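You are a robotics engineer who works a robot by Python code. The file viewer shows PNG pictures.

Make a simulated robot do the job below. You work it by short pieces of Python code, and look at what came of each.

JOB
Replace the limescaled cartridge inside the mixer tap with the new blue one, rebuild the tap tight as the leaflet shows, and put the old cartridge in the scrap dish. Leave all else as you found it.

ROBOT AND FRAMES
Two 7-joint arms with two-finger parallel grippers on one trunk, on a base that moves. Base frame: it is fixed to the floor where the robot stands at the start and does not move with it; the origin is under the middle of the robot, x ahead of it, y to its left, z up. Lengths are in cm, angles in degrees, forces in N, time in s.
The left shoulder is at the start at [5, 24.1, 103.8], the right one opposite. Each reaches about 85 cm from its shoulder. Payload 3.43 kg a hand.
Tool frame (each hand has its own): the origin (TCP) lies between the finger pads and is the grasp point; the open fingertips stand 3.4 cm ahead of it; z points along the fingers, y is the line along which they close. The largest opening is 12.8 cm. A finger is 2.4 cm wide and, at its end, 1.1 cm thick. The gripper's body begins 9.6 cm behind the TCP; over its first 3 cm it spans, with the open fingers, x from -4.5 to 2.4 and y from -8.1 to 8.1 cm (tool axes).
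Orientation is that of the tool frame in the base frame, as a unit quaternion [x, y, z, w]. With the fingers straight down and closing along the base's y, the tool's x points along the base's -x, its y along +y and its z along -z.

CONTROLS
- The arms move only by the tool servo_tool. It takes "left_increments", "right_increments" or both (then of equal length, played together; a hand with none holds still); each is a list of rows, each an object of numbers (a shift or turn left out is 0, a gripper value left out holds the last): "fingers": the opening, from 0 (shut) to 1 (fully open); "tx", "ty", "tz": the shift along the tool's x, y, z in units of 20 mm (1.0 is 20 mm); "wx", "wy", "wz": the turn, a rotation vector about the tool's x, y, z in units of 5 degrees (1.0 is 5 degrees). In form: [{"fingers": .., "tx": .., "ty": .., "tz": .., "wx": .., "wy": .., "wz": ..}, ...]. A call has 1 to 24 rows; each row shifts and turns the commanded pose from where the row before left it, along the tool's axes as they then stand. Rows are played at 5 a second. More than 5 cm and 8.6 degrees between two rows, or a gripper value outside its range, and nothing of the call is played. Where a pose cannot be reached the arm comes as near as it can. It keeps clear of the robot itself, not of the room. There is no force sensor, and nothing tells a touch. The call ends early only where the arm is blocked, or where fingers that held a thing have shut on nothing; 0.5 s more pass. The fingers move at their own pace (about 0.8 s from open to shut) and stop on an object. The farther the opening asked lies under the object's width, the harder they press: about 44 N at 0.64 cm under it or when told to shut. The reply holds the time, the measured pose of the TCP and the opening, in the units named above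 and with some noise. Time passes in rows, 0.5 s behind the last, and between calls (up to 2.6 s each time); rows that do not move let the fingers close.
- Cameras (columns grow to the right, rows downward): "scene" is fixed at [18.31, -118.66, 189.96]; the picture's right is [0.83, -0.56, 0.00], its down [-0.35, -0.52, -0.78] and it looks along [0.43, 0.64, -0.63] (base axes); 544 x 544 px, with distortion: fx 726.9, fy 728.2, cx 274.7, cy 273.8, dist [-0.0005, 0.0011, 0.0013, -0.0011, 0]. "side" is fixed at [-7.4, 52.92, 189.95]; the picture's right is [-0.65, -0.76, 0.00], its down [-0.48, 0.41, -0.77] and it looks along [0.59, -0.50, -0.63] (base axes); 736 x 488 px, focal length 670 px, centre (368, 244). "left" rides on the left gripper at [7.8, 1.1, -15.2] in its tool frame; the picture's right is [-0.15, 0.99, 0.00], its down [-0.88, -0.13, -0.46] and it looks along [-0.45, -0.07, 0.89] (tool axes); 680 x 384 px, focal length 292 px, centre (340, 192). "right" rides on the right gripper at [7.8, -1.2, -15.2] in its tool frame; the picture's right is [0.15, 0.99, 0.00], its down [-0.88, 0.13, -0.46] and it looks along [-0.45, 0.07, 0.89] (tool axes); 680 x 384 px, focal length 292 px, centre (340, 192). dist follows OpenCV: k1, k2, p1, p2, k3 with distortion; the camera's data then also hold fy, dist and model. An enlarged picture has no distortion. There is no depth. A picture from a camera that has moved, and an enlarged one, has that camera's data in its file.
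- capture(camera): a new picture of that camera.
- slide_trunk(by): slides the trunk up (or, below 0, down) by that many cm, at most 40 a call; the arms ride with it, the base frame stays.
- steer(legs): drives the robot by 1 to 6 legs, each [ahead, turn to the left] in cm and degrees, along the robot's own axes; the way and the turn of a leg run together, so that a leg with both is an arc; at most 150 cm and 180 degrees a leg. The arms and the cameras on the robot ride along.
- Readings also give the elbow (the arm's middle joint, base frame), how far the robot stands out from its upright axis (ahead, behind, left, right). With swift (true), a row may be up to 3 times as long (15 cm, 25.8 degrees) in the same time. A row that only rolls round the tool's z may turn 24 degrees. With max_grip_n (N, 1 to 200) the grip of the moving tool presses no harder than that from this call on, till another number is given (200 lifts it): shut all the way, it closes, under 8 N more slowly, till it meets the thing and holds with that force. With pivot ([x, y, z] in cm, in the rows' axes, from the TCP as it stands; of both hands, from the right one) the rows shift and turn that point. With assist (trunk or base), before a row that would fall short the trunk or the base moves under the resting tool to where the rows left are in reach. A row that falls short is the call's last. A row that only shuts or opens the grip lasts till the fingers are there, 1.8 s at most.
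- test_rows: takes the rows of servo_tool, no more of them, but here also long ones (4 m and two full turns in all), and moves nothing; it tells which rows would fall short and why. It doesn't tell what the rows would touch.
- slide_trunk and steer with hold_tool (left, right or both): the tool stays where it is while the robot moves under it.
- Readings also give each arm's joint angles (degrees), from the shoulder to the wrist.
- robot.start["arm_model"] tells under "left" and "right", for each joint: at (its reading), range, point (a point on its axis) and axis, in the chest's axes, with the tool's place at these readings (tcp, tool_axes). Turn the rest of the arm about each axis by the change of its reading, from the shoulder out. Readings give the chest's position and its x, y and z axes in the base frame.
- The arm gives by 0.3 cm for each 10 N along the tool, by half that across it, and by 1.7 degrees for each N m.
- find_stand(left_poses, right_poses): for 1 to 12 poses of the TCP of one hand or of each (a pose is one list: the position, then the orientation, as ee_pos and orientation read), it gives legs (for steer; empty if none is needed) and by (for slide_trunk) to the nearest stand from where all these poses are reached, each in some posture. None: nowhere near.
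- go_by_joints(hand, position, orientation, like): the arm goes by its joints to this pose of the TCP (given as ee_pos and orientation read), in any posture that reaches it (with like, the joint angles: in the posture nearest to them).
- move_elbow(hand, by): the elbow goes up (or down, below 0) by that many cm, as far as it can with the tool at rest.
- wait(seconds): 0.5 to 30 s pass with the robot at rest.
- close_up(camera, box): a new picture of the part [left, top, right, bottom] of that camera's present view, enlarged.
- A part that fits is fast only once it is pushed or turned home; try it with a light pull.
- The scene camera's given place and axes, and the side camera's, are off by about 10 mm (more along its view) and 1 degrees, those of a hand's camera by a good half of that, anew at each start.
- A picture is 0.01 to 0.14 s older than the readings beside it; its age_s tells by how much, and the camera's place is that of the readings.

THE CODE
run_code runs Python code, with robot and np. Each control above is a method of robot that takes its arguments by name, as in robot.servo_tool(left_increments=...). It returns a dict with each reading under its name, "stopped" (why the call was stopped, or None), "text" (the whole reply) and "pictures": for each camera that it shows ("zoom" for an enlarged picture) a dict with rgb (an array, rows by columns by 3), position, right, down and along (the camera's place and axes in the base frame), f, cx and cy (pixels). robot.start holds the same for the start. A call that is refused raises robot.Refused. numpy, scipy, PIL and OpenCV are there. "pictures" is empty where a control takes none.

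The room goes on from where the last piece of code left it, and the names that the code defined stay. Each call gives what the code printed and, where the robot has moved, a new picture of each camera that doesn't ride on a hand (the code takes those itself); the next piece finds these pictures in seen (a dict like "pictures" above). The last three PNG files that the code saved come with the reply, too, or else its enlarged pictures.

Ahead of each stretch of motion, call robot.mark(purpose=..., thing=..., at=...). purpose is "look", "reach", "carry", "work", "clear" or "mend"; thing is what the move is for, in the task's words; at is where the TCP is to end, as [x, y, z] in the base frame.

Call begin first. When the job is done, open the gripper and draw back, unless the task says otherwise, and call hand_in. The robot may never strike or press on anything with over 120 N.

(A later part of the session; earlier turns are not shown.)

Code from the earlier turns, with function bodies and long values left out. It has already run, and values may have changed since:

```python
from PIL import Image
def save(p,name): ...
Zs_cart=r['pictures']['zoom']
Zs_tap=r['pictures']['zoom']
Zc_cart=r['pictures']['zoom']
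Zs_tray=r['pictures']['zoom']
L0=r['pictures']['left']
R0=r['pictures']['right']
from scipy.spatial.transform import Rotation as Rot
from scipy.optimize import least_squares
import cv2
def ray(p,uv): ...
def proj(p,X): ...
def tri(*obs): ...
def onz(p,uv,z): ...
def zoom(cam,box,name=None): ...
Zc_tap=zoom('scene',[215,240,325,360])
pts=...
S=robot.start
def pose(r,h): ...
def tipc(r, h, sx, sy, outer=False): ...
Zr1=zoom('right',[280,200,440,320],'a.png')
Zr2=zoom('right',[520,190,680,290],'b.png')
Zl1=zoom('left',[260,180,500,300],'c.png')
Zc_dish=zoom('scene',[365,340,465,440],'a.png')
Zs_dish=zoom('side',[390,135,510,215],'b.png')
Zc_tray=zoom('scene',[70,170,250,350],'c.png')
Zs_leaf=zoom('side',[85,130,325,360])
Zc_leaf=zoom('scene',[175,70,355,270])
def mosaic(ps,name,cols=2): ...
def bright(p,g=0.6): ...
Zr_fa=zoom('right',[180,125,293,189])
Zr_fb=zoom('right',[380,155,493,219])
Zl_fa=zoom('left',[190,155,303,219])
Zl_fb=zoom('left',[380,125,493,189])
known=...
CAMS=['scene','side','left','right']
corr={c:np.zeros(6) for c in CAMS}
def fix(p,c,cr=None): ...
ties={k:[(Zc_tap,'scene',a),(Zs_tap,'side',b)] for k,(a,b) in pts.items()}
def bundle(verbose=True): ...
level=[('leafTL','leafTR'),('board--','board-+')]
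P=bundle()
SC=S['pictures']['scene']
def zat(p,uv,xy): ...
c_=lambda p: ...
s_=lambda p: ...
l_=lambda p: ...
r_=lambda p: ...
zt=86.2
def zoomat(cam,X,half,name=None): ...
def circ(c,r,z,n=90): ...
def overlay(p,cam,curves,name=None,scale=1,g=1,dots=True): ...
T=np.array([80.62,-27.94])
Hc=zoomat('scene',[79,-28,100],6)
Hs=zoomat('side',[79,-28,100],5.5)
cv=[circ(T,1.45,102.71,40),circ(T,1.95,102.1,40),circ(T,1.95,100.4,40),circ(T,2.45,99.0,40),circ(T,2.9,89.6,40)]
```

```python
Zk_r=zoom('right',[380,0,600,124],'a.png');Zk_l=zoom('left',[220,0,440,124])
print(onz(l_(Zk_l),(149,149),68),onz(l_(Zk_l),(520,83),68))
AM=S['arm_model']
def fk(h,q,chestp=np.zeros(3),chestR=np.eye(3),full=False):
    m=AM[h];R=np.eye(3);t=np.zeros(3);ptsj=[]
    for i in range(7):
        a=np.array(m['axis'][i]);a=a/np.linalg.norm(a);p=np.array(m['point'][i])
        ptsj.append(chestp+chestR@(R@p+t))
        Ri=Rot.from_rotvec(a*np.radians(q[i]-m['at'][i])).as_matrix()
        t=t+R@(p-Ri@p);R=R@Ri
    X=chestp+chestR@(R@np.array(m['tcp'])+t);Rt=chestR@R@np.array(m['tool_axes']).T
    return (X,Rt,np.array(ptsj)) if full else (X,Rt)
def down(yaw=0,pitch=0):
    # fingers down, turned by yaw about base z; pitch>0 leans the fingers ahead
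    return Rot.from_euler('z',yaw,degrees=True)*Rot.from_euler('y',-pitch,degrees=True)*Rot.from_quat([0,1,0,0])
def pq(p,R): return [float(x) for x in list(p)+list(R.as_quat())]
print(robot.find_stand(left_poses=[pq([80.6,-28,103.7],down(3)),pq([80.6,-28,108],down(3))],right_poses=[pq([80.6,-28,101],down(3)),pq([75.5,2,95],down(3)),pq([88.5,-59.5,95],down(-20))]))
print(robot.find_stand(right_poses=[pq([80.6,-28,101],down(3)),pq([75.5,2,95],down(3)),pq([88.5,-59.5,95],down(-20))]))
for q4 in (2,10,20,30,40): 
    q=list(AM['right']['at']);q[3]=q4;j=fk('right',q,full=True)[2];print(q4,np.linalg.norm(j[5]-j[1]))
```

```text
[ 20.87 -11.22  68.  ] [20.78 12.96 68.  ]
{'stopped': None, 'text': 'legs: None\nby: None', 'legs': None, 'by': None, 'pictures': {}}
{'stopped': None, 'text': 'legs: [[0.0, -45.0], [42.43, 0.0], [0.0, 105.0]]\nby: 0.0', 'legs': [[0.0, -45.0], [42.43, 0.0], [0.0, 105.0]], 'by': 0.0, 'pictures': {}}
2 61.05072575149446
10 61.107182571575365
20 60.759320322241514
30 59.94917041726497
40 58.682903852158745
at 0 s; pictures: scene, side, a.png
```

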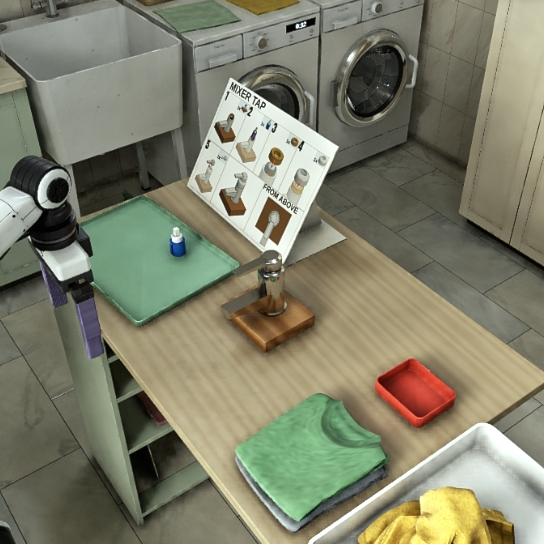

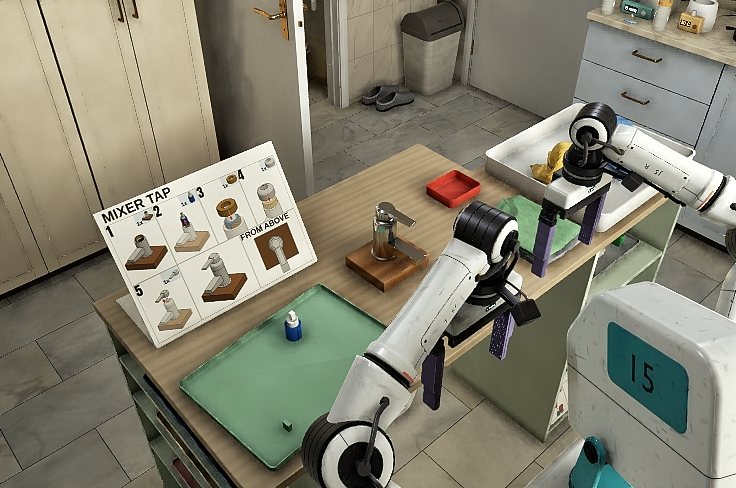

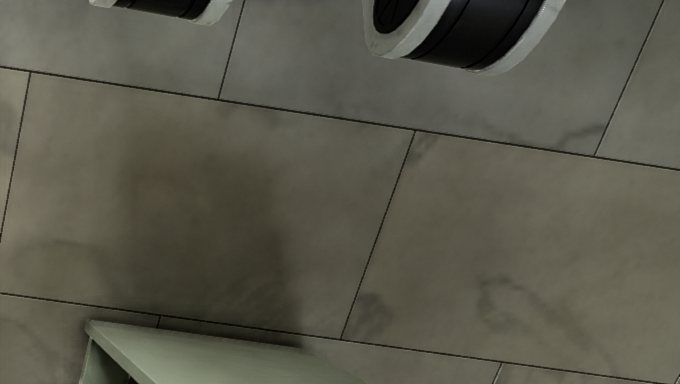

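```python
def ik(h,p,R,q0,chestp,chestR=np.eye(3),w=0.002):
    rg=np.array(AM[h]['range'],float);Rm=R.as_matrix();q0=np.clip(np.array(q0,float),rg[:,0]+.5,rg[:,1]-.5)
    def f(q):
        X,Rt=fk(h,q,chestp,chestR)
        return np.r_[X-p,np.degrees(Rot.from_matrix(Rt@Rm.T).as_rotvec())*.3,w*(q-q0)*[1,1,1,.2,1,1,.1]]
    s=least_squares(f,q0,bounds=(rg[:,0],rg[:,1]))
    return s.x,np.linalg.norm(s.fun[:6]),fk(h,s.x,chestp,chestR,True)[2][3]
ch=np.array([32.5,-16,118.8])
for h,p,y in [('left',[80.6,-28,103.8],3.5),('left',[80.6,-28,108],3.5),('left',[66,20,112],3.5),('left',[75,28,115],30),('right',[80.6,-28,100],-90),('right',[80.6,-28,100],0),('right',[80.6,-28,112],-90),('right',[75.5,2,95],-90),('right',[89.6,-61,95],-90),('right',[72,-44,90],-120)]:
    print(h,p,y,*ik(h,np.array(p),down(y),AM[h]['at'],ch))
```

```text
left [80.6, -28, 103.8] 3.5 [ 108.45  -15.4  -103.28   50.5   -64.76   87.86 -113.17] 0.00045694724895710745 [ 65.51  -2.   127.66]
left [80.6, -28, 108] 3.5 [ 112.14  -16.56 -101.35   46.3   -62.59   92.39 -115.22] 0.00047332154441664454 [ 64.66  -2.6  129.43]
left [66, 20, 112] 3.5 [ 124.67   77.    -94.64  117.33  -68.72  111.89 -132.33] 0.0009011455066866166 [ 44.92  37.87 123.74]
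left [75, 28, 115] 30 [ 125.83   67.75 -100.66   87.5   -77.14  113.06 -128.89] 0.0007598268756077685 [ 48.71  36.06 126.44]
right [80.6, -28, 100] -90 [-66.   147.    67.35  99.16 -71.7   73.28 -29.66] 1.959142212758859 [ 62.48 -55.45 129.08]
right [80.6, -28, 100] 0 [ -66.    147.     67.35   99.16  -71.7    73.28 -119.66] 1.9604416283457473 [ 62.48 -55.45 129.08]
right [80.6, -28, 112] -90 [-66.   147.    86.94  91.67 -69.81  94.03 -30.22] 1.9819364998955116 [ 62.29 -55.33 129.72]
right [75.5, 2, 95] -90 [-66.   147.    63.9  120.95 -83.38  30.42  -5.38] 20.40262990733881 [ 62.5  -55.49 128.97]
right [89.6, -61, 95] -90 [-65.64 141.92  30.55  54.21 -46.54  70.03 -92.22] 0.0004926485657771947 [ 61.01 -58.44 127.55]
right [72, -44, 90] -120 [-51.52 132.62  30.19 117.45 -77.97  53.83  -7.39] 0.0013087546219486144 [ 55.59 -62.25 130.97]
at 0 s; pictures: none, as the robot has not moved
```

```python
qR=[110,20,-100,80,-65,85,0]
for h,p,y in [('right',[80.6,-28,100],-90),('right',[80.6,-28,100],0),('right',[80.6,-28,112],-90),('right',[75.5,2,95],-90),('right',[75.5,0,108],-90),('right',[89.6,-61,95],-90),('right',[72,-44,90],-120),('right',[70,-8,90],-90)]:
    print(h,p,y,*ik(h,np.array(p),down(y),qR,ch))
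# cartridge geometry
Cc=zoomat('scene',[75.5,2,90],4.2);Cs=zoomat('side',[75.5,2,90],4.0)
C=np.array([75.48,2.05])
cv=[circ(C,1.75,86.7,40),circ(C,1.75,90.1,40),circ(C,1.2,91.5,40),circ(C,.6,93.26,12)]
overlay(Cc,'scene',cv,'b.png',1.6);overlay(Cs,'side',cv,'c.png',1.6);
```

```text
right [80.6, -28, 100] -90 [ 108.51   28.23 -106.55   92.64  -73.96   82.02  -29.08] 0.00021252383275236763 [ 64.44 -53.1  127.22]
right [80.6, -28, 100] 0 [ 108.46   28.24 -106.47   92.63  -74.01   82.07 -119.07] 0.0002060519582144033 [ 64.44 -53.1  127.2 ]
right [80.6, -28, 112] -90 [ 118.51   26.2  -100.56   84.59  -64.94   94.95  -32.91] 9.970499663619258e-05 [ 62.87 -52.05 132.17]
right [75.5, 2, 95] -90 [ 94.43 -23.   -97.44  51.33 -81.06  85.4  -16.29] 0.007740046946423734 [ 65.2  -26.19 120.69]
right [75.5, 0, 108] -90 [113.02 -20.07 -97.32  51.31 -63.67  91.96 -19.57] 0.0008640714945894061 [ 63.77 -27.62 129.69]
right [89.6, -61, 95] -90 [ 100.82   46.92 -113.36   54.19  -74.89   82.03  -85.31] 0.00048521452719607177 [ 59.76 -61.51 122.25]
right [72, -44, 90] -120 [ 102.9    61.39 -115.61  117.44  -91.06   74.56   -5.19] 0.0009382580253709162 [ 53.7  -66.47 121.63]
right [70, -8, 90] -90 [  98.31   -2.98 -107.91   89.95  -81.25   71.86    0.21] 0.0003527065304803604 [ 68.12 -36.61 122.65]
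at 0 s; pictures: b.png, c.png
```

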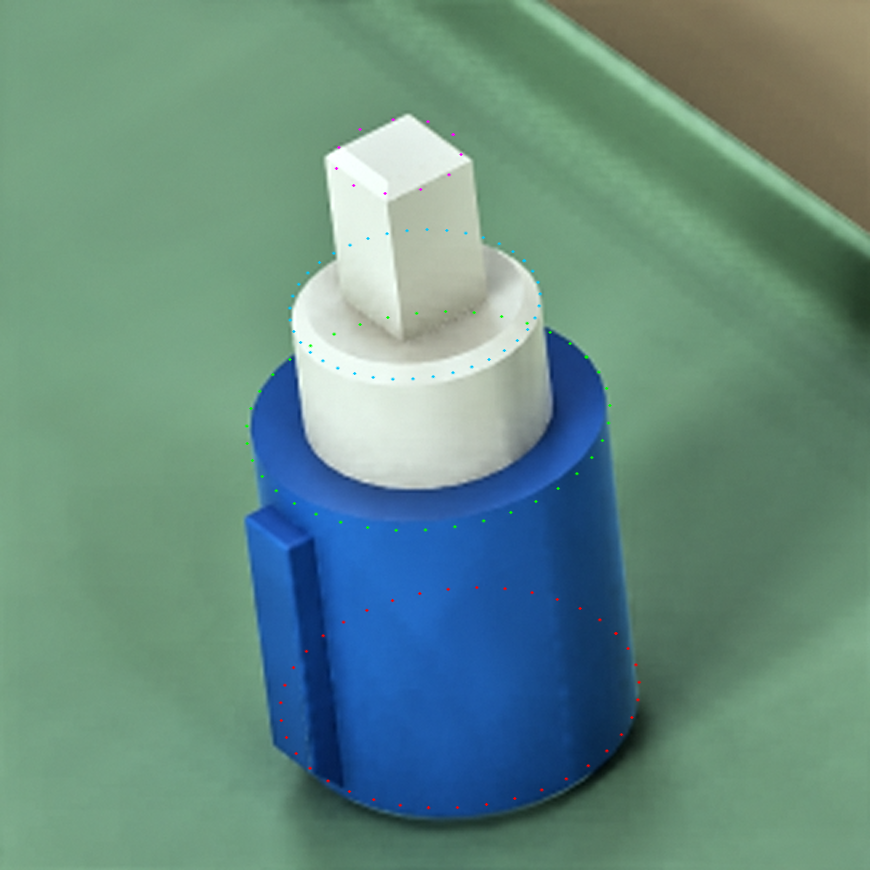

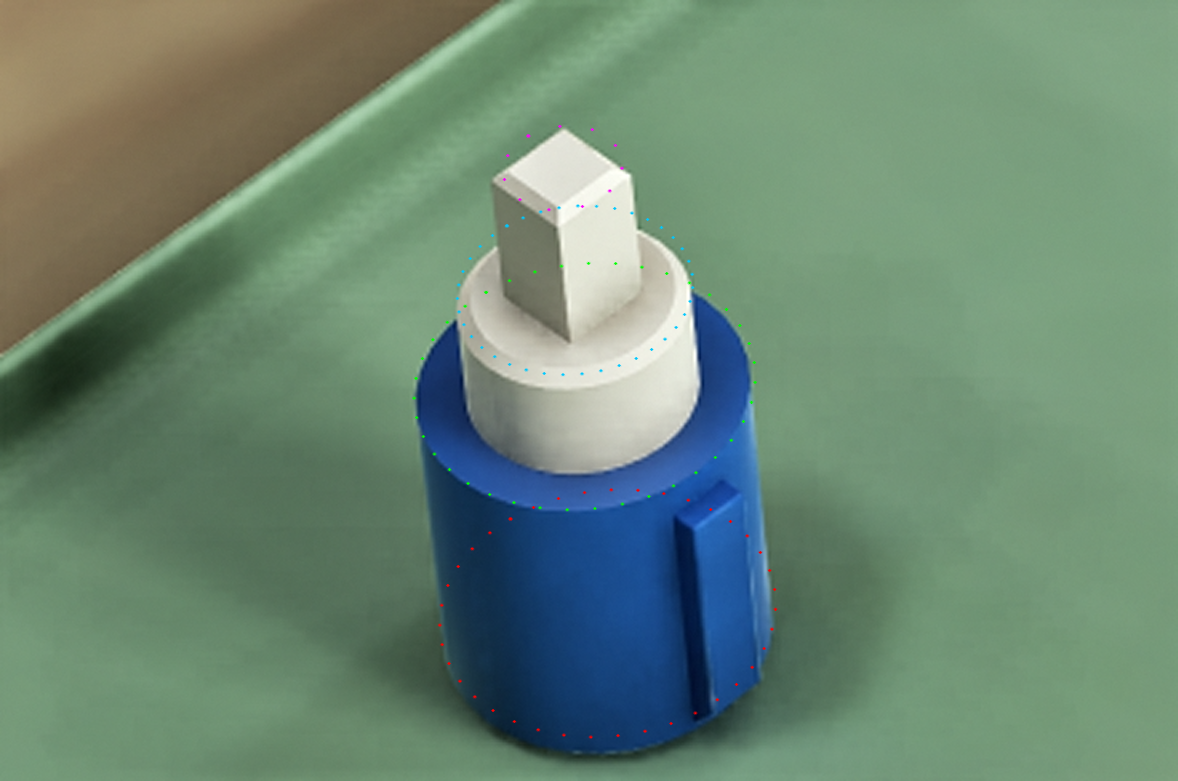

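```python
k=1/1.6
st=[tri((c_(Cc),np.array(a)*k),(s_(Cs),np.array(b)*k)) for a,b in [((325,158),(559,227)),((388,201),(632,177)),((246,518),(694,530)),((291,548),(741,494))]]
for s in st: print(s)
def rep(r):
    global LAST
    LAST=r;print(r['text'])
robot.mark(purpose='reach',thing='mixer tap lever',at=[80.6,-28,103.8])
r=robot.slide_trunk(by=15);rep(r)
r=robot.steer(legs=[[18.7,-48.9],[18.7,48.9]]);rep(r)
```

```text
(array([74.92,  2.52, 93.18]), np.float64(0.021752636855391607))
(array([75.04,  1.54, 93.18]), np.float64(0.04579541106250329))
(array([73.48,  2.18, 89.69]), np.float64(0.03447499318937205))
(array([73.59,  1.51, 89.68]), np.float64(0.04619152333510338))
clock: 2.4
left_ee_pos: [30.56, 1.79, 132.73]
left_orientation: [-0.001, 1.0, 0.0, 0.0]
left_width: 12.81
left_joint angles: [138.8, 10.7, -79.5, 76.3, -43.5, 115.1, -98.6]
left_elbow: [24.79, 27.79, 142.07]
right_ee_pos: [39.65, -34.27, 129.36]
right_orientation: [0.0, 1.0, 0.0, 0.001]
right_width: 12.81
right_joint angles: [-14.7, 141.1, 36.5, 78.4, -42.1, 107.8, -159.9]
right_elbow: [13.06, -42.77, 142.36]
trunk travel left (down, up): [-35.9, 4.2]
robot x, y, heading: [-0.24, 0.16, -0.1]
stands out: [44.2, 28.0, 34.4, 49.8]
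chest position: [-0.07, 0.04, 118.72]
chest axes: [[1.0, 0.0, -0.0001], [0.0, 1.0, 0.0], [0.0001, 0.0, 1.0]]
clock: 10.6
left_ee_pos: [53.68, -22.98, 132.64]
left_orientation: [0.188, 0.982, -0.001, 0.0]
left_width: 12.81
left_joint angles: [138.7, 10.6, -79.5, 76.1, -43.5, 115.2, -98.7]
left_elbow: [58.22, 3.42, 142.56]
right_ee_pos: [48.8, -59.89, 129.63]
right_orientation: [0.189, 0.982, 0.001, 0.0]
right_width: 12.81
right_joint angles: [-14.7, 141.1, 36.5, 78.2, -42.1, 107.9, -160.0]
right_elbow: [20.72, -57.7, 142.3]
trunk travel left (down, up): [-35.9, 4.2]
robot x, y, heading: [24.69, -13.45, -22.1]
stands out: [44.2, 28.0, 34.4, 49.8]
chest position: [24.7, -13.24, 118.79]
chest axes: [[0.9284, -0.3716, 0.0], [0.3716, 0.9284, 0.0], [0.0, 0.0, 1.0]]
stopped in leg 2: the robot was blocked (the scanner: something stands in the base's way); the commanded pose is now the measured one
at 11 s; pictures: scene, side
```

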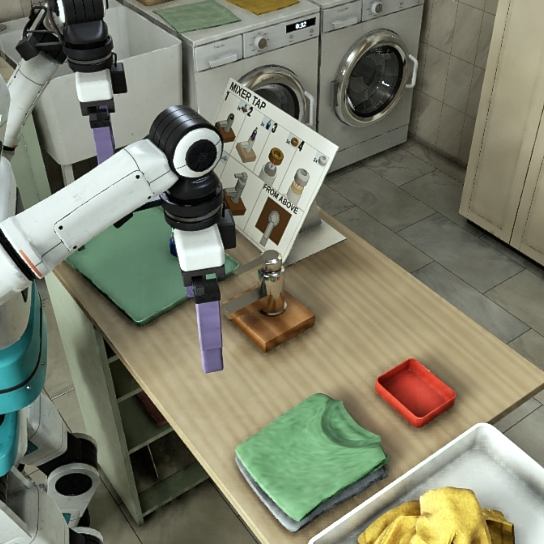

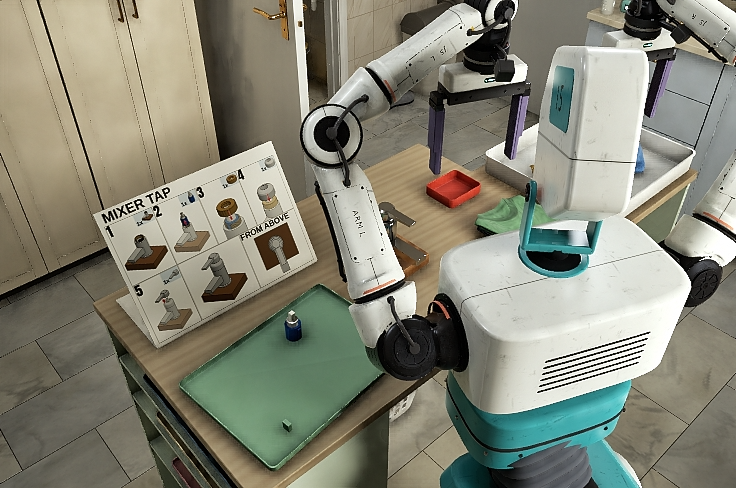

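```python
R1=LAST
L1=robot.capture(camera='left')['pictures']['left'];Rr1=robot.capture(camera='right')['pictures']['right']
mosaic([L1,Rr1],'a.png',1)
Zl2=zoomat('left',[77,-28,96],11);Zr3=zoomat('right',[77,-28,96],11)
mosaic([Zl2,Zr3],'b.png',1)
Zc_f2=zoomat('scene',[48.8,-59.9,127],8);Zs_f2=zoomat('side',[53.7,-23,130],7)
mosaic([Zc_f2,Zs_f2],'c.png',1)
```

```text
at 11 s; pictures: a.png, b.png, c.png
```

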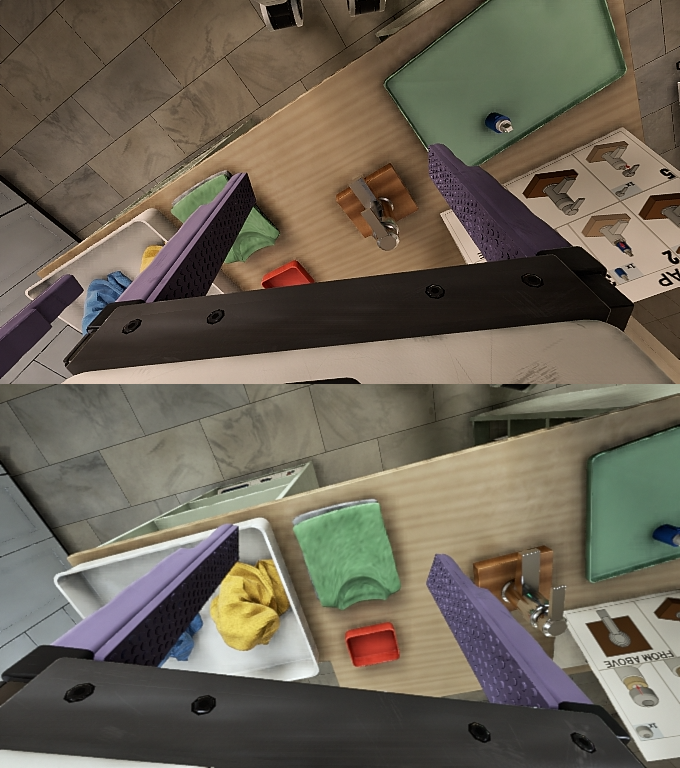

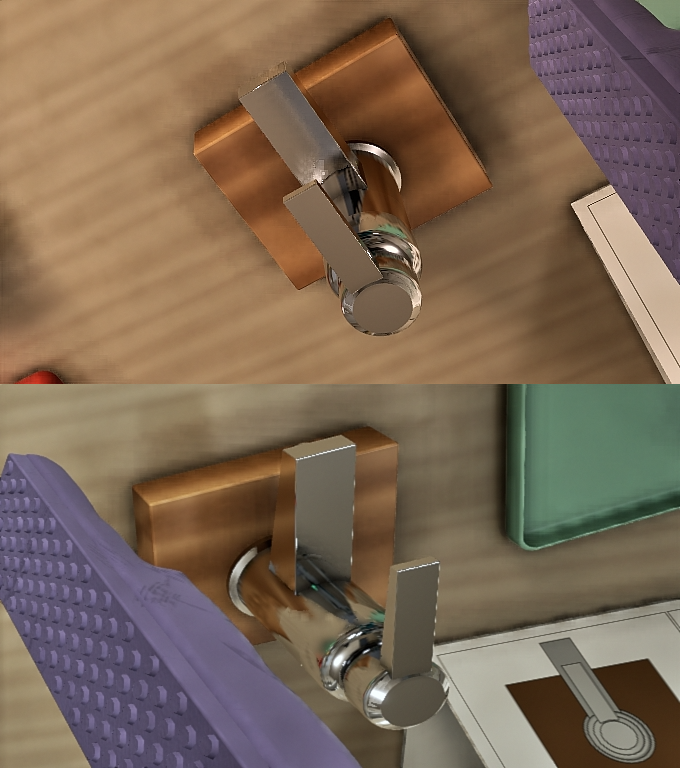

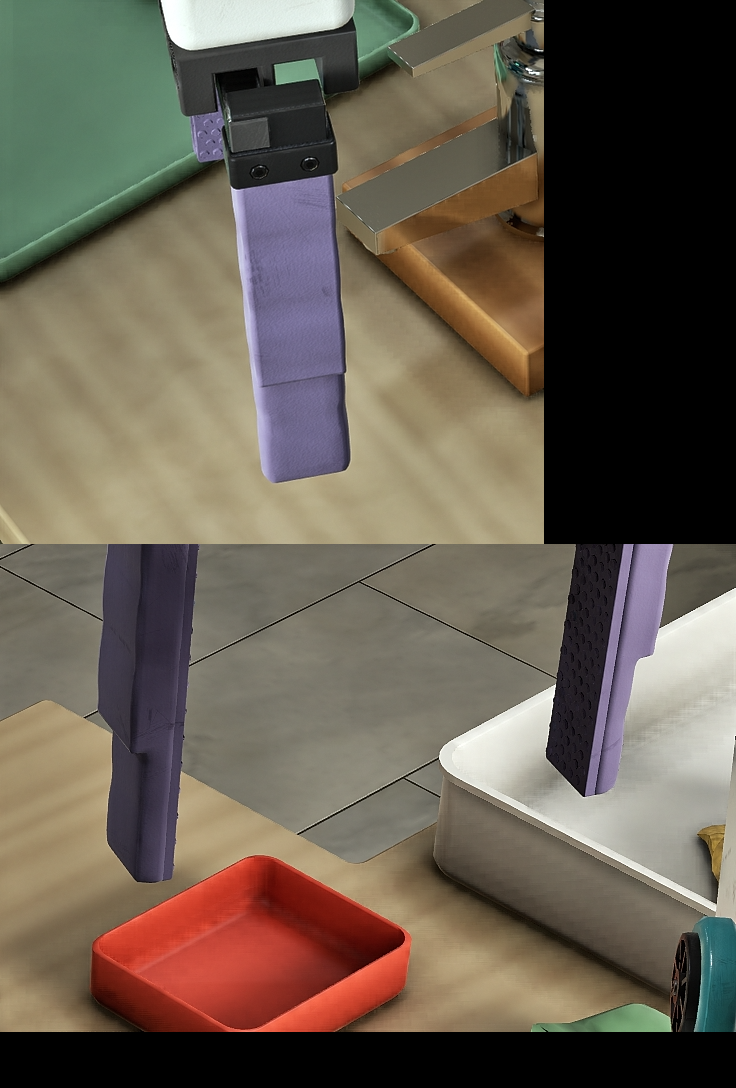

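```python
add={'board--':[(Zl2,'left',(193,155)),(Zr3,'right',(149,120))],'board-+':[(Zl2,'left',(399,31)),(Zr3,'right',(398,59))],
'levertop':[(Zl2,'left',(382,305)),(Zr3,'right',(413,315))],'lt+':[(Zl2,'left',(318,181)),(Zr3,'right',(439,178))],'lt-':[(Zl2,'left',(284,202)),(Zr3,'right',(397,188))],
'sp+':[(Zl2,'left',(286,70)),(Zr3,'right',(356,61))],'sp-':[(Zl2,'left',(239,99)),(Zr3,'right',(297,76))]}
for n,o in add.items():
    for p,c,uv in o: print(n,c,(np.array(uv)-proj(fix(p,c),P[n]))/p['f']*np.linalg.norm(P[n]-p['position']))
    ties[n]+=o
ties['board++']=[(Zs_tap,'side',(148,296)),(Zl2,'left',(492,186))];ties['board+-']=[(Zc_tap,'scene',(475,338)),(Zl2,'left',(298,290))]
level+=[('board++','board--'),('board+-','board-+')]
kn=[(Zs_f2,'side',tipc(R1,'left',-1,-1),(545,211)),(Zs_f2,'side',tipc(R1,'left',1,-1),(584,253)),(Zs_f2,'side',tipc(R1,'left',1,1),(172,337)),
(Zc_f2,'scene',(tipc(R1,'right',1,-1,True)+tipc(R1,'right',-1,-1,True))/2,(310,480))]
for p,c,X,uv in kn: print(c,(np.array(uv)-proj(fix(p,c),X))/p['f']*np.linalg.norm(X-p['position']))
known+=kn
P=bundle()
from scipy.spatial.transform import Slerp
CMD={h:pose(LAST,h) for h in ('left','right')};GRIP={'left':1.0,'right':1.0}
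def rows_from(h,poses,fing=None,start=None):
    p,R=start or CMD[h];rows=[]
    for i,(p2,R2) in enumerate(poses):
        d=R.inv().apply(np.asarray(p2)-p)/2.0;w=np.degrees((R.inv()*R2).as_rotvec())/5
        row=dict(zip(['tx','ty','tz','wx','wy','wz'],[round(float(x),5) for x in list(d)+list(w)]))
        if fing is not None and fing[i] is not None: row['fingers']=float(np.clip(fing[i],0,1))
        rows.append(row);p,R=np.asarray(p2,float),R2
    return rows
def yawof(R):
    x=R.apply([1,0,0]);return np.degrees(np.arctan2(-x[1],-x[0]))
def curve(way,rad=5):
    way=[np.asarray(w,float) for w in way];out=[way[0]]
    for i in range(1,len(way)-1):
        a,b,c=way[i-1],way[i],way[i+1];la,lc=np.linalg.norm(a-b),np.linalg.norm(c-b)
        ra=min(rad,la*(1 if i==1 else .5));rc=min(rad,lc*(1 if i==len(way)-2 else .5))
        A=b+(a-b)/la*ra;Cc_=b+(c-b)/lc*rc
        out+=[(1-t)**2*A+2*t*(1-t)*b+t*t*Cc_ for t in np.linspace(0,1,15)]
    out=np.array(out+[way[-1]]);s=np.r_[0,np.cumsum(np.linalg.norm(np.diff(out,axis=0),axis=1)+1e-9)]
    return out,s
def ease(n):
    v=np.minimum(1,np.minimum(np.arange(1,n+1)/3.,np.arange(n,0,-1)/3.));return np.cumsum(v)/v.sum()
def path(p0,way,y0,y1,step=3.0,rad=5,ywin=(0,1),dy=8.0):
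    c,s=curve([p0]+list(way),rad);n=1
    while True:
        u=ease(n);ys=y0+(y1-y0)*np.clip((u-ywin[0])/(ywin[1]-ywin[0]),0,1)
        if np.diff(np.r_[0,u]).max()*s[-1]<=step and np.abs(np.diff(np.r_[y0,ys])).max()<=dy: break
        n+=1
    return [(np.array([np.interp(t*s[-1],s,c[:,k]) for k in range(3)]),down(y)) for t,y in zip(u,ys)]
YAW={h:yawof(CMD[h][1]) for h in CMD}
def brief(r,h):
    p,R=pose(r,h);e=np.degrees((R*CMD[h][1].inv()).as_rotvec())
    print(h,'t',r['clock'],'pos',p,'err',p-CMD[h][0],'rot err',e,'w',r[h+'_width'],'q',r[h+'_joint angles'],'stopped',r['stopped'])
def play(h,poses,fing=None,**kw):
    global LAST
    for i in range(0,len(poses),24):
        r=robot.servo_tool(**{h+'_increments':rows_from(h,poses[i:i+24],None if fing is None else fing[i:i+24])},**kw)
        LAST=r;CMD[h]=poses[i:i+24][-1];brief(r,h)
        if r['stopped']: print(r['text']);CMD[h]=pose(r,h);break
    YAW[h]+= (yawof(CMD[h][1])-YAW[h]+180)%360-180
    return r
def go(h,way,yaw=None,width=None,step=3.0,rad=5,ywin=(0,1),test=False,**kw):
    y1=YAW[h] if yaw is None else yaw
    ps=path(CMD[h][0],way,YAW[h],y1,step,rad,ywin)
    f=None if width is None else [width/12.8]+[None]*(len(ps)-1)
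    if test:
        idx=np.unique(np.linspace(0,len(ps)-1,min(24,len(ps))).round().astype(int))
        print(len(ps),robot.test_rows(**{h+'_increments':rows_from(h,[ps[i] for i in idx])})['text']);return
    r=play(h,ps,f,**kw)
    if not r['stopped']: YAW[h]=y1
    return r
def grip(h,width,n=1,**kw): return play(h,[CMD[h]]*n,[width/12.8]*n,**kw)
T=P['levertop'][:2].copy()
d=P['board-+']-P['board--'];print('board yaw',np.degrees(np.arctan2(-d[0],d[1])));d=P['levertop']-(P['lt+']+P['lt-'])/2;print('lever yaw',np.degrees(np.arctan2(d[1],d[0])))
go('left',[[T[0],T[1],113],[T[0],T[1],103.8]],3.3,test=True)
```

```text
board-- left [-0.23  0.1 ]
board-- right [-0.08  0.03]
board-+ left [-0.03 -0.2 ]
board-+ right [0.09 0.12]
levertop left [-0.17 -0.13]
levertop right [0.04 0.07]
lt+ left [-0.09 -0.15]
lt+ right [0.02 0.18]
lt- left [-0.12 -0.  ]
lt- right [-0.09  0.22]
sp+ left [-0.18 -0.02]
sp+ right [0.04 0.14]
sp- left [-0.18  0.02]
sp- right [0.05 0.13]
side [0.01 0.08]
side [0.   0.09]
side [-0.13  0.2 ]
scene [-0.18  0.17]
cost 21.14439382160536 170 max 1.5067076216085458
{'scene': array([ 0.52, -0.02, -0.62, -0.7 ,  0.58,  0.89]), 'side': array([ 0.18, -0.19, -0.84,  0.  ,  0.17,  0.17]), 'left': array([-0.09, -0.38, -0.72, -0.08,  0.08,  0.31]), 'right': array([ 0.14, -0.21,  0.75, -0.23,  0.05, -0.1 ])}
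board-- [ 73.92 -35.79  89.12] [0.14 0.11 0.15]
board-+ [ 73.06 -20.97  89.12] [0.14 0.11 0.15]
levertop [ 80.73 -27.93 102.71] [0.14 0.11 0.15]
lt+ [ 72.32 -27.41 102.53] [0.12 0.1  0.13]
lt- [ 72.38 -29.38 102.62] [0.12 0.1  0.13]
sp+ [ 69.38 -27.    94.75] [0.12 0.1  0.13]
sp- [ 69.58 -30.12  94.75] [0.12 0.1  0.14]
stem [75.53  2.1  93.26] [0.16 0.12 0.16]
rest [57.59 16.5  88.16] [0.16 0.14 0.19]
leafTL [106.05  25.81 112.37] [0.31 0.2  0.23]
leafTR [106.51 -16.12 112.37] [0.26 0.19 0.22]
leafBL [91.1  25.66 86.49] [0.29 0.21 0.29]
board++ [ 85.83 -20.23  89.12] [0.21 0.15 0.16]
board+- [ 86.66 -35.01  89.13] [0.19 0.17 0.16]
board yaw 3.3262533896112423
lever yaw 3.205748647685151
17 every row is in reach
at 11 s; pictures: scene, side
```

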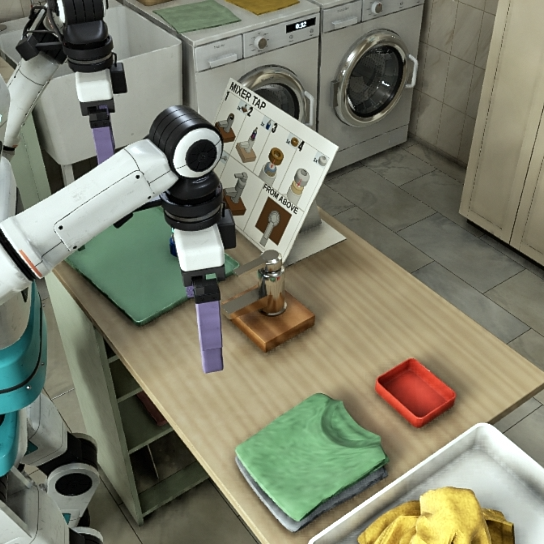

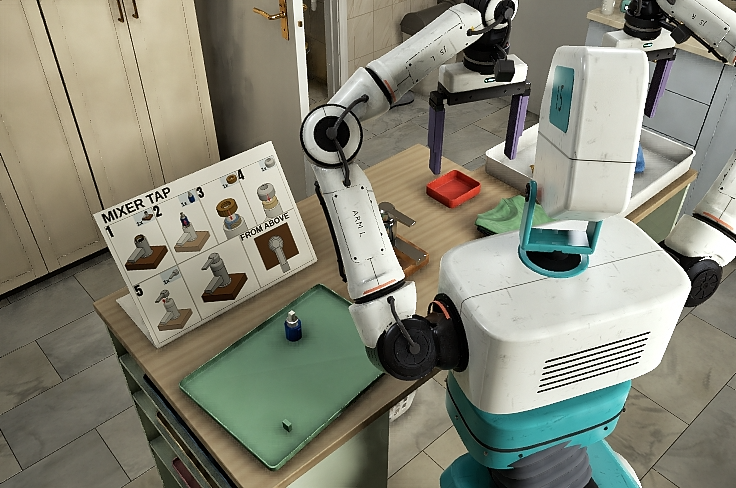

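```python
robot.mark(purpose='reach',thing='tap lever',at=[80.7,-27.9,103.7])
r=go('left',[[T[0],T[1],114],[T[0],T[1],107]],3.3,width=6.4,rad=7,ywin=(0,.85));print(r['text'])
R2=LAST
L2=robot.capture(camera='left')['pictures']['left']
def tips(r,h): return np.array([tipc(r,h,a,b,o) for a in(1,-1) for b in(1,-1) for o in (False,)])
Zl3=zoomat('left',[T[0]-1,T[1],102.7],3.8)
cv=[circ(T,1.58,102.71,40),circ(T,2.15,102.1,40),tips(LAST,'left')]
overlay(Zl3,'left',cv,'a.png',1.6,g=.8);save(L2,'b.png')
Zc3=zoomat('scene',[T[0],T[1],103],6);overlay(Zc3,'scene',cv,'c.png',1.6);
```

```text
left t 14.2 pos [ 80.6  -27.85 107.03] err [-0.13  0.08  0.03] rot err [-0.11 -0.12 -0.09] w 6.38 q [112.8, 7.1, -111.6, 53.7, -61.0, 89.3, -112.9] stopped None
clock: 14.2
left_ee_pos: [80.6, -27.85, 107.03]
left_orientation: [-0.028, 1.0, -0.001, 0.001]
left_width: 6.38
left_joint angles: [112.8, 7.1, -111.6, 53.7, -61.0, 89.3, -112.9]
left_elbow: [66.03, -1.78, 130.09]
right_ee_pos: [48.8, -59.89, 129.64]
right_orientation: [0.189, 0.982, 0.001, 0.0]
right_width: 12.81
right_joint angles: [-14.7, 141.2, 36.5, 78.1, -42.1, 108.0, -160.0]
right_elbow: [20.72, -57.7, 142.3]
left joints allow a turn about the tool's z of: [60.0, -290.0]
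trunk travel left (down, up): [-35.9, 4.2]
robot x, y, heading: [24.69, -13.45, -22.1]
stands out: [62.3, 28.0, 33.4, 49.8]
chest position: [24.66, -13.3, 118.67]
chest axes: [[0.9284, -0.3716, 0.0], [0.3716, 0.9284, 0.0], [0.0, 0.0, 1.0]]
at 14 s; pictures: scene, side, a.png, b.png, c.png
```

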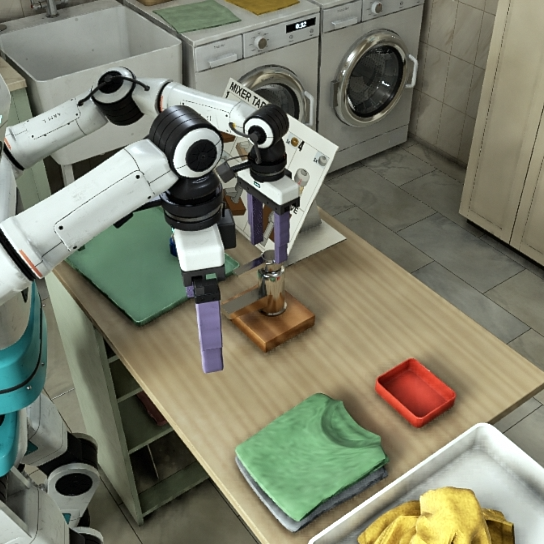

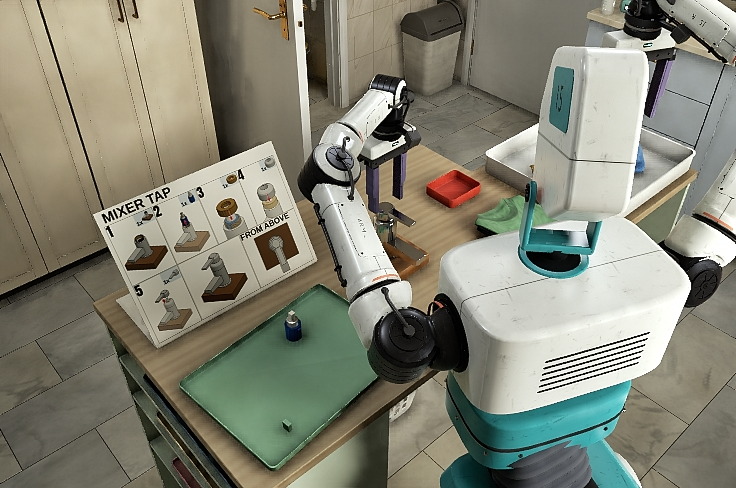

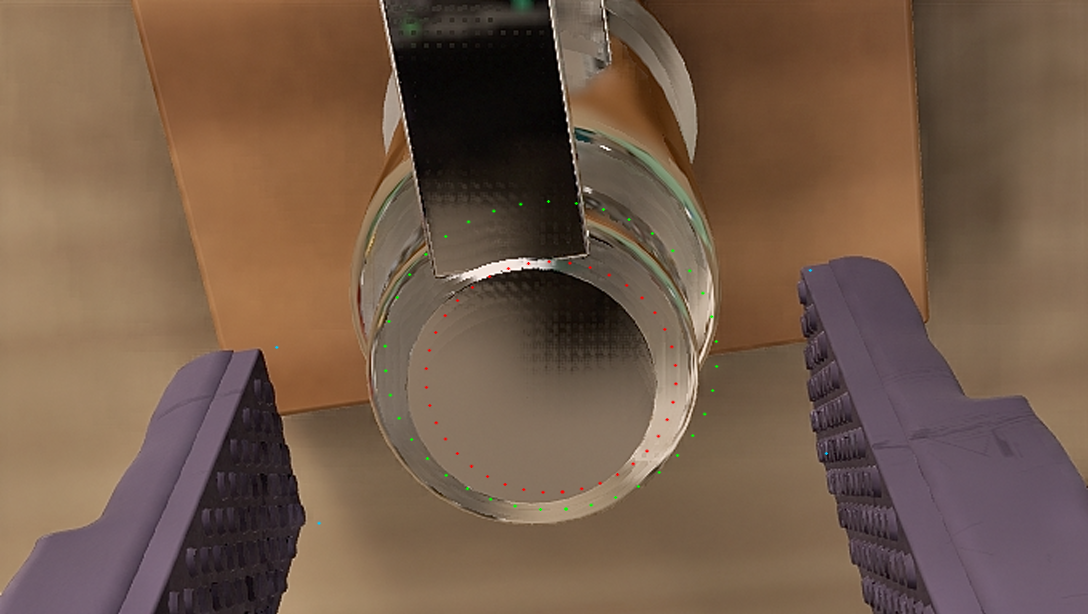

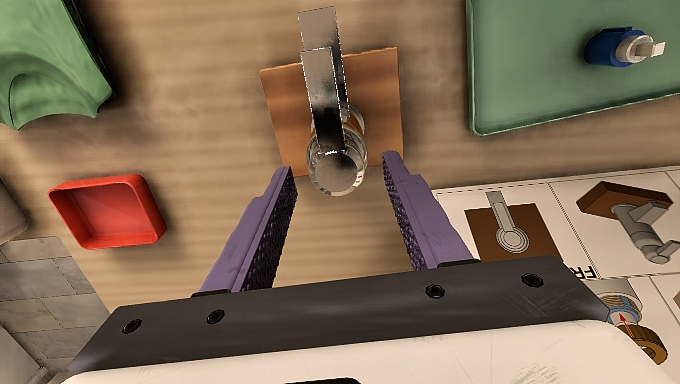

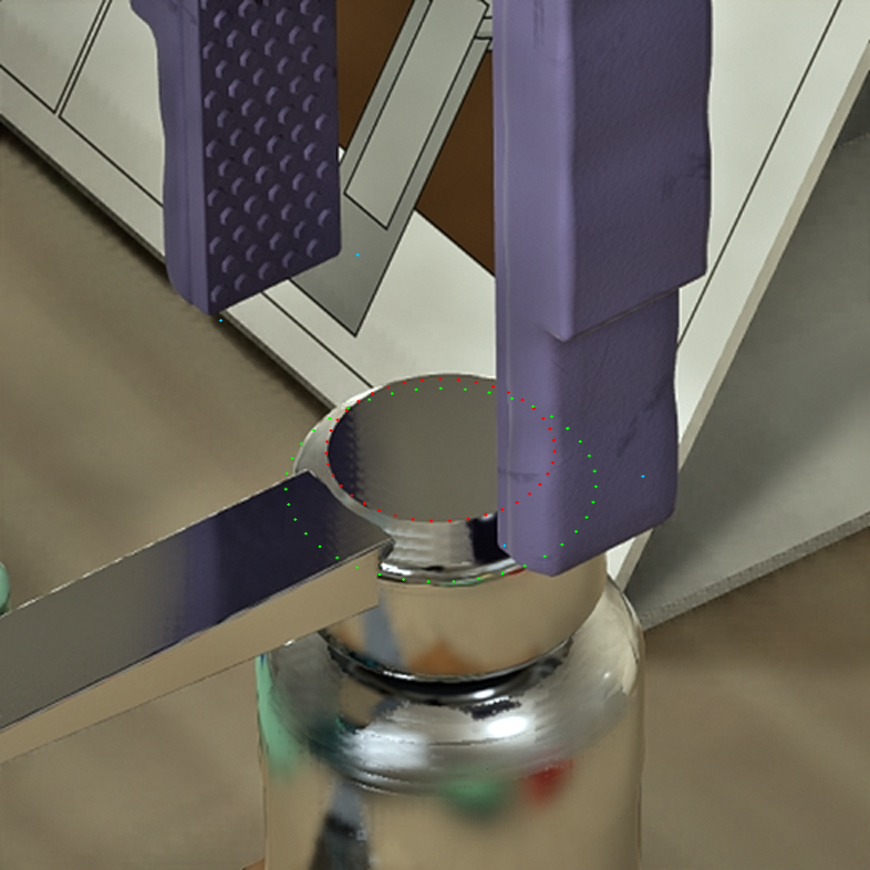

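```python
rs=[robot.capture(camera='left') for i in range(6)]
print(rs[0].keys(),rs[0]['text'])
for r in rs: p=r['pictures']['left'];print(p['position'],np.round(p['along'],4).tolist(),np.round(p['right'],4).tolist())
print(Zl3['position'],L2['position'])
for h,p,r in (('left',L0,S),('left',L1,R1),('left',L2,R2),('right',R0,S),('right',Rr1,R1)):
    t,R=pose(r,h);print(h,R.inv().apply(p['position']-t),np.round(R.inv().apply(p['along']),4).tolist(),np.round(R.inv().apply(p['right']),4).tolist())
```

```text
dict_keys(['stopped', 'text', 'taken', 'pictures']) taken
[ 72.9  -27.11 122.22] [0.4531, -0.0424, -0.8904] [0.0901, 0.996, -0.0016]
[ 72.9  -27.11 122.22] [0.4531, -0.0424, -0.8904] [0.0901, 0.996, -0.0016]
[ 72.9  -27.11 122.22] [0.4531, -0.0424, -0.8904] [0.0901, 0.996, -0.0016]
[ 72.9  -27.11 122.22] [0.4531, -0.0424, -0.8904] [0.0901, 0.996, -0.0016]
[ 72.9  -27.11 122.22] [0.4531, -0.0424, -0.8904] [0.0901, 0.996, -0.0016]
[ 72.9  -27.11 122.22] [0.4531, -0.0424, -0.8904] [0.0901, 0.996, -0.0016]
[ 72.9  -27.11 122.22] [ 72.9  -27.11 122.22]
left [  7.62   1.3  -15.23] [-0.4506, -0.067, 0.8902] [-0.1472, 0.9892, -0.0001]
left [  7.85   1.29 -15.23] [-0.4502, -0.0678, 0.8903] [-0.1475, 0.989, 0.0006]
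left [  7.62   1.14 -15.21] [-0.4483, -0.0659, 0.8914] [-0.1457, 0.9894, -0.0001]
right [  7.77  -1.17 -15.17] [-0.4487, 0.0695, 0.891] [0.1481, 0.989, -0.0026]
right [  7.83  -1.05 -15.06] [-0.4506, 0.0666, 0.8903] [0.1473, 0.9891, 0.0007]
at 14 s; pictures: none, as the robot has not moved
```

```python
NOM={}
for h,s in (('left',1),('right',-1)):
    al=np.array([-0.4505,-0.067*s,0.8903]);al/=np.linalg.norm(al);ri=np.array([-0.1472*s,0.9891,0]);ri-=al*(ri@al);ri/=np.linalg.norm(ri)
    NOM[h]=dict(position=np.array([7.8,1.15*s,-15.2]),right=ri,down=np.cross(al,ri),along=al)
def hp(p,h,t,R):
    p['position']=t+R.apply(NOM[h]['position'])
    for k in('right','down','along'): p[k]=R.apply(NOM[h][k])
    return p
def toolfromcam(p,h):
    B=np.stack([p['right'],p['down'],p['along']],1);N=np.stack([NOM[h][k] for k in('right','down','along')],1)
    R=Rot.from_matrix(B@N.T);return np.array(p['position'])-R.apply(NOM[h]['position']),R
def avg(ps): return np.mean([p for p,R in ps],0),Rot.concatenate([R for p,R in ps]).mean()
def tipt(t,R,w,sx,sy): return t+R.apply([sx*1.2,sy*(w/2+0.04),3.4])
E={}
E['L0']=avg([pose(S,'left'),toolfromcam(L0,'left'),(np.array([30.5,1.83,117.7]),down(0))]);E['R0']=avg([pose(S,'right'),toolfromcam(R0,'right'),(np.array([39.7,-34.26,114.45]),down(0))])
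E['L1']=avg([pose(R1,'left'),toolfromcam(L1,'left')]);E['R1']=avg([pose(R1,'right'),pose(R2,'right'),toolfromcam(Rr1,'right')])
E['L2']=avg([pose(R2,'left'),toolfromcam(L2,'left'),CMD['left']])
for k,e in E.items(): print(k,e[0],np.degrees((e[1]*down(0).inv()).as_rotvec()))
for k,h,ps in (('L0','left',[Zl1,Zl_fa,Zl_fb]),('R0','right',[Zr1,Zr2,Zr_fa,Zr_fb]),('L1','left',[Zl2]),('R1','right',[Zr3]),('L2','left',[Zl3])):
    for p in ps: hp(p,h,*E[k])
known=[k for k in known if k[1] in('scene','side')]
for p,h,e,w,sx,sy,uv in [(Zr_fa,'right','R0',12.8,1,-1,(354,99)),(Zr_fa,'right','R0',12.8,-1,-1,(357,303)),(Zr_fb,'right','R0',12.8,1,1,(335,87)),(Zr_fb,'right','R0',12.8,-1,1,(276,271)),
 (Zl_fa,'left','L0',12.8,1,-1,(343,105)),(Zl_fa,'left','L0',12.8,-1,-1,(399,274)),(Zl_fb,'left','L0',12.8,1,1,(292,121)),(Zl_fb,'left','L0',12.8,-1,1,(297,313)),
 (Zl3,'left','L2',6.39,1,-1,(263/1.6,349/1.6)),(Zl3,'left','L2',6.39,1,1,(801/1.6,267/1.6)),(Zl3,'left','L2',6.39,-1,-1,(303/1.6,524/1.6))]:
    known.append((p,h,tipt(*E[e],w,sx,sy),uv))
known+=[(Zc3,'scene',tipt(*E['L2'],6.39,1,1),(211/1.6,316/1.6)),(Zc3,'scene',tipt(*E['L2'],6.39,-1,1),(342/1.6,253/1.6))]
ties['levertop'].append((Zl3,'left',(532.5/1.6,388/1.6)))
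P=bundle()
T=P['levertop'][:2].copy()
print('hub in hand picture',onz(l_(Zl3),(532.5/1.6,388/1.6),P['levertop'][2])-E['L2'][0])
```

```text
L0 [ 30.49   1.9  117.72] [ 0.   -0.    0.08]
R0 [ 39.7  -34.23 114.48] [-0.03 -0.04  0.02]
L1 [ 53.68 -22.91 132.65] [ -0.13   0.01 -21.69]
R1 [ 48.8  -59.86 129.59] [  0.1   -0.   -21.78]
L2 [ 80.69 -27.87 107.02] [-0.07 -0.03  3.27]
cost 21.5268969351327 182 max 1.5234424357525844
{'scene': array([ 0.35, -0.19, -1.1 , -0.77,  0.73,  0.91]), 'side': array([ 0.29, -0.07, -0.91,  0.08,  0.11,  0.24]), 'left': array([ 0.15, -0.22, -0.76, -0.03, -0.11,  0.35]), 'right': array([ 0.25, -0.24,  0.71, -0.3 , -0.15, -0.06])}
board-- [ 74.08 -35.91  89.06] [0.09 0.08 0.12]
board-+ [ 73.23 -21.06  89.05] [0.09 0.09 0.11]
levertop [ 80.9  -28.03 102.7 ] [0.07 0.05 0.11]
lt+ [ 72.46 -27.49 102.52] [0.08 0.08 0.1 ]
lt- [ 72.52 -29.46 102.6 ] [0.08 0.08 0.1 ]
sp+ [ 69.53 -27.08  94.7 ] [0.08 0.08 0.11]
sp- [ 69.72 -30.21  94.71] [0.08 0.07 0.11]
stem [75.73  2.04 93.2 ] [0.1  0.09 0.12]
rest [57.78 16.45 88.02] [0.13 0.12 0.16]
leafTL [106.36  25.76 112.37] [0.22 0.17 0.17]
leafTR [106.78 -16.23 112.37] [0.19 0.16 0.16]
leafBL [91.41 25.62 86.38] [0.22 0.18 0.24]
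board++ [ 86.04 -20.34  89.05] [0.15 0.13 0.13]
board+- [ 86.86 -35.15  89.06] [0.14 0.12 0.13]
hub in hand picture [ 0.23 -0.17 -4.32]
at 14 s; pictures: none, as the robot has not moved
```

```python
LEV=np.array([80.92,-28.07,103.72])
ps=path(CMD['left'][0],[LEV],3.3,3.3,step=1.2)
r=play('left',ps+[ps[-1]],[None]*len(ps)+[0.0]);R3=r
Zl4=zoomat('left',[T[0]-1,T[1],102.7],3.8,'a.png');print(toolfromcam(Zl4,'left')[0])
Zc4=zoom('scene',[215,240,325,360],'b.png')
```

```text
left t 16.4 pos [ 80.94 -28.08 103.88] err [ 0.02 -0.01  0.16] rot err [-0.11 -0.12 -0.09] w 4.28 q [109.8, 7.4, -112.4, 55.1, -62.7, 86.0, -112.3] stopped None
[ 80.84 -28.05 103.71]
at 16 s; pictures: scene, side, a.png, b.png
```

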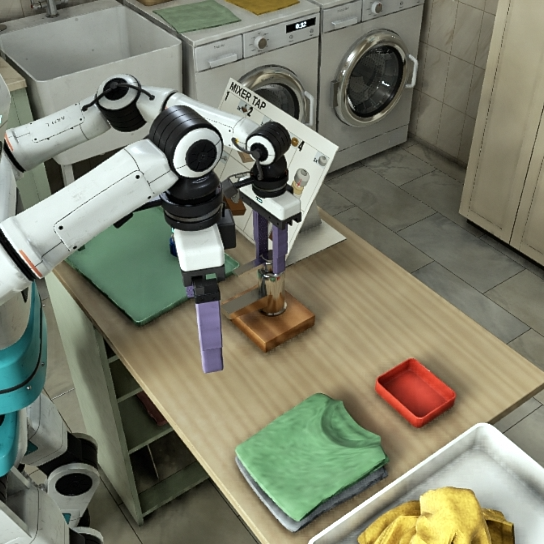

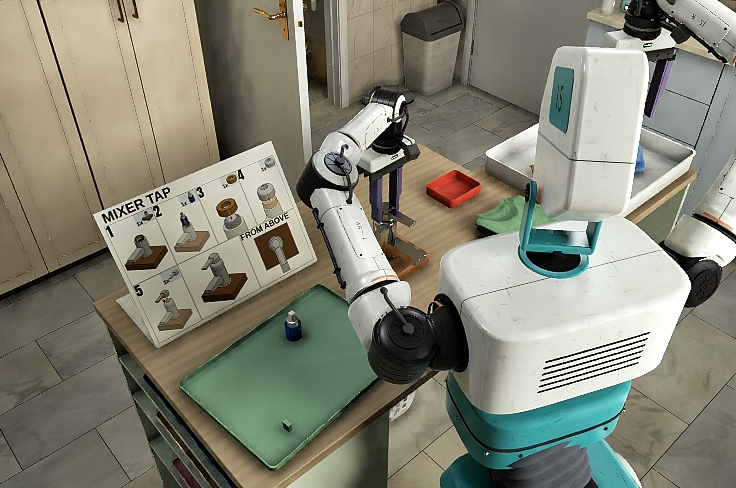

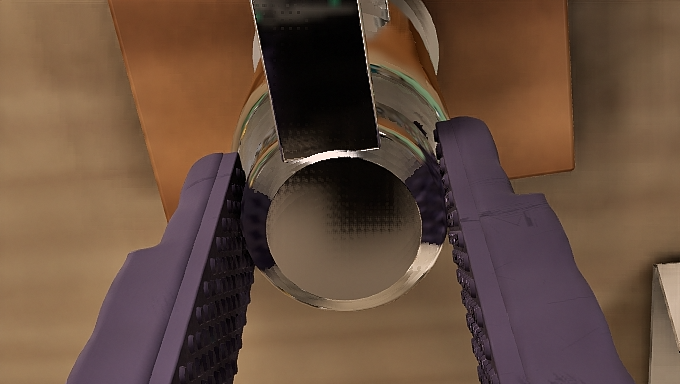

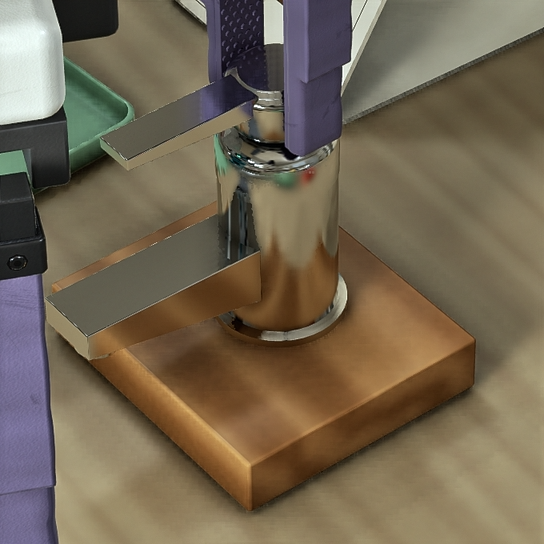

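```python
robot.mark(purpose='work',thing='tap lever',at=[80.9,-28.1,108])
Z=np.array([0,0,1.])
r=play('left',[(LEV+Z*d,down(3.3)) for d in (.2,.5,.85,1.2)])
Zl5=zoomat('left',[T[0]-1,T[1],103.9],3.8,'a.png');print(toolfromcam(Zl5,'left')[0])
Zc5=zoom('scene',[215,240,325,360],'b.png')
```

```text
left t 17.5 pos [ 80.88 -28.05 104.96] err [-0.04  0.02  0.04] rot err [-0.11 -0.12 -0.09] w 4.28 q [110.7, 7.2, -111.8, 54.2, -62.3, 87.4, -112.6] stopped None
[ 81.   -28.03 104.93]
at 18 s; pictures: scene, side, a.png, b.png
```

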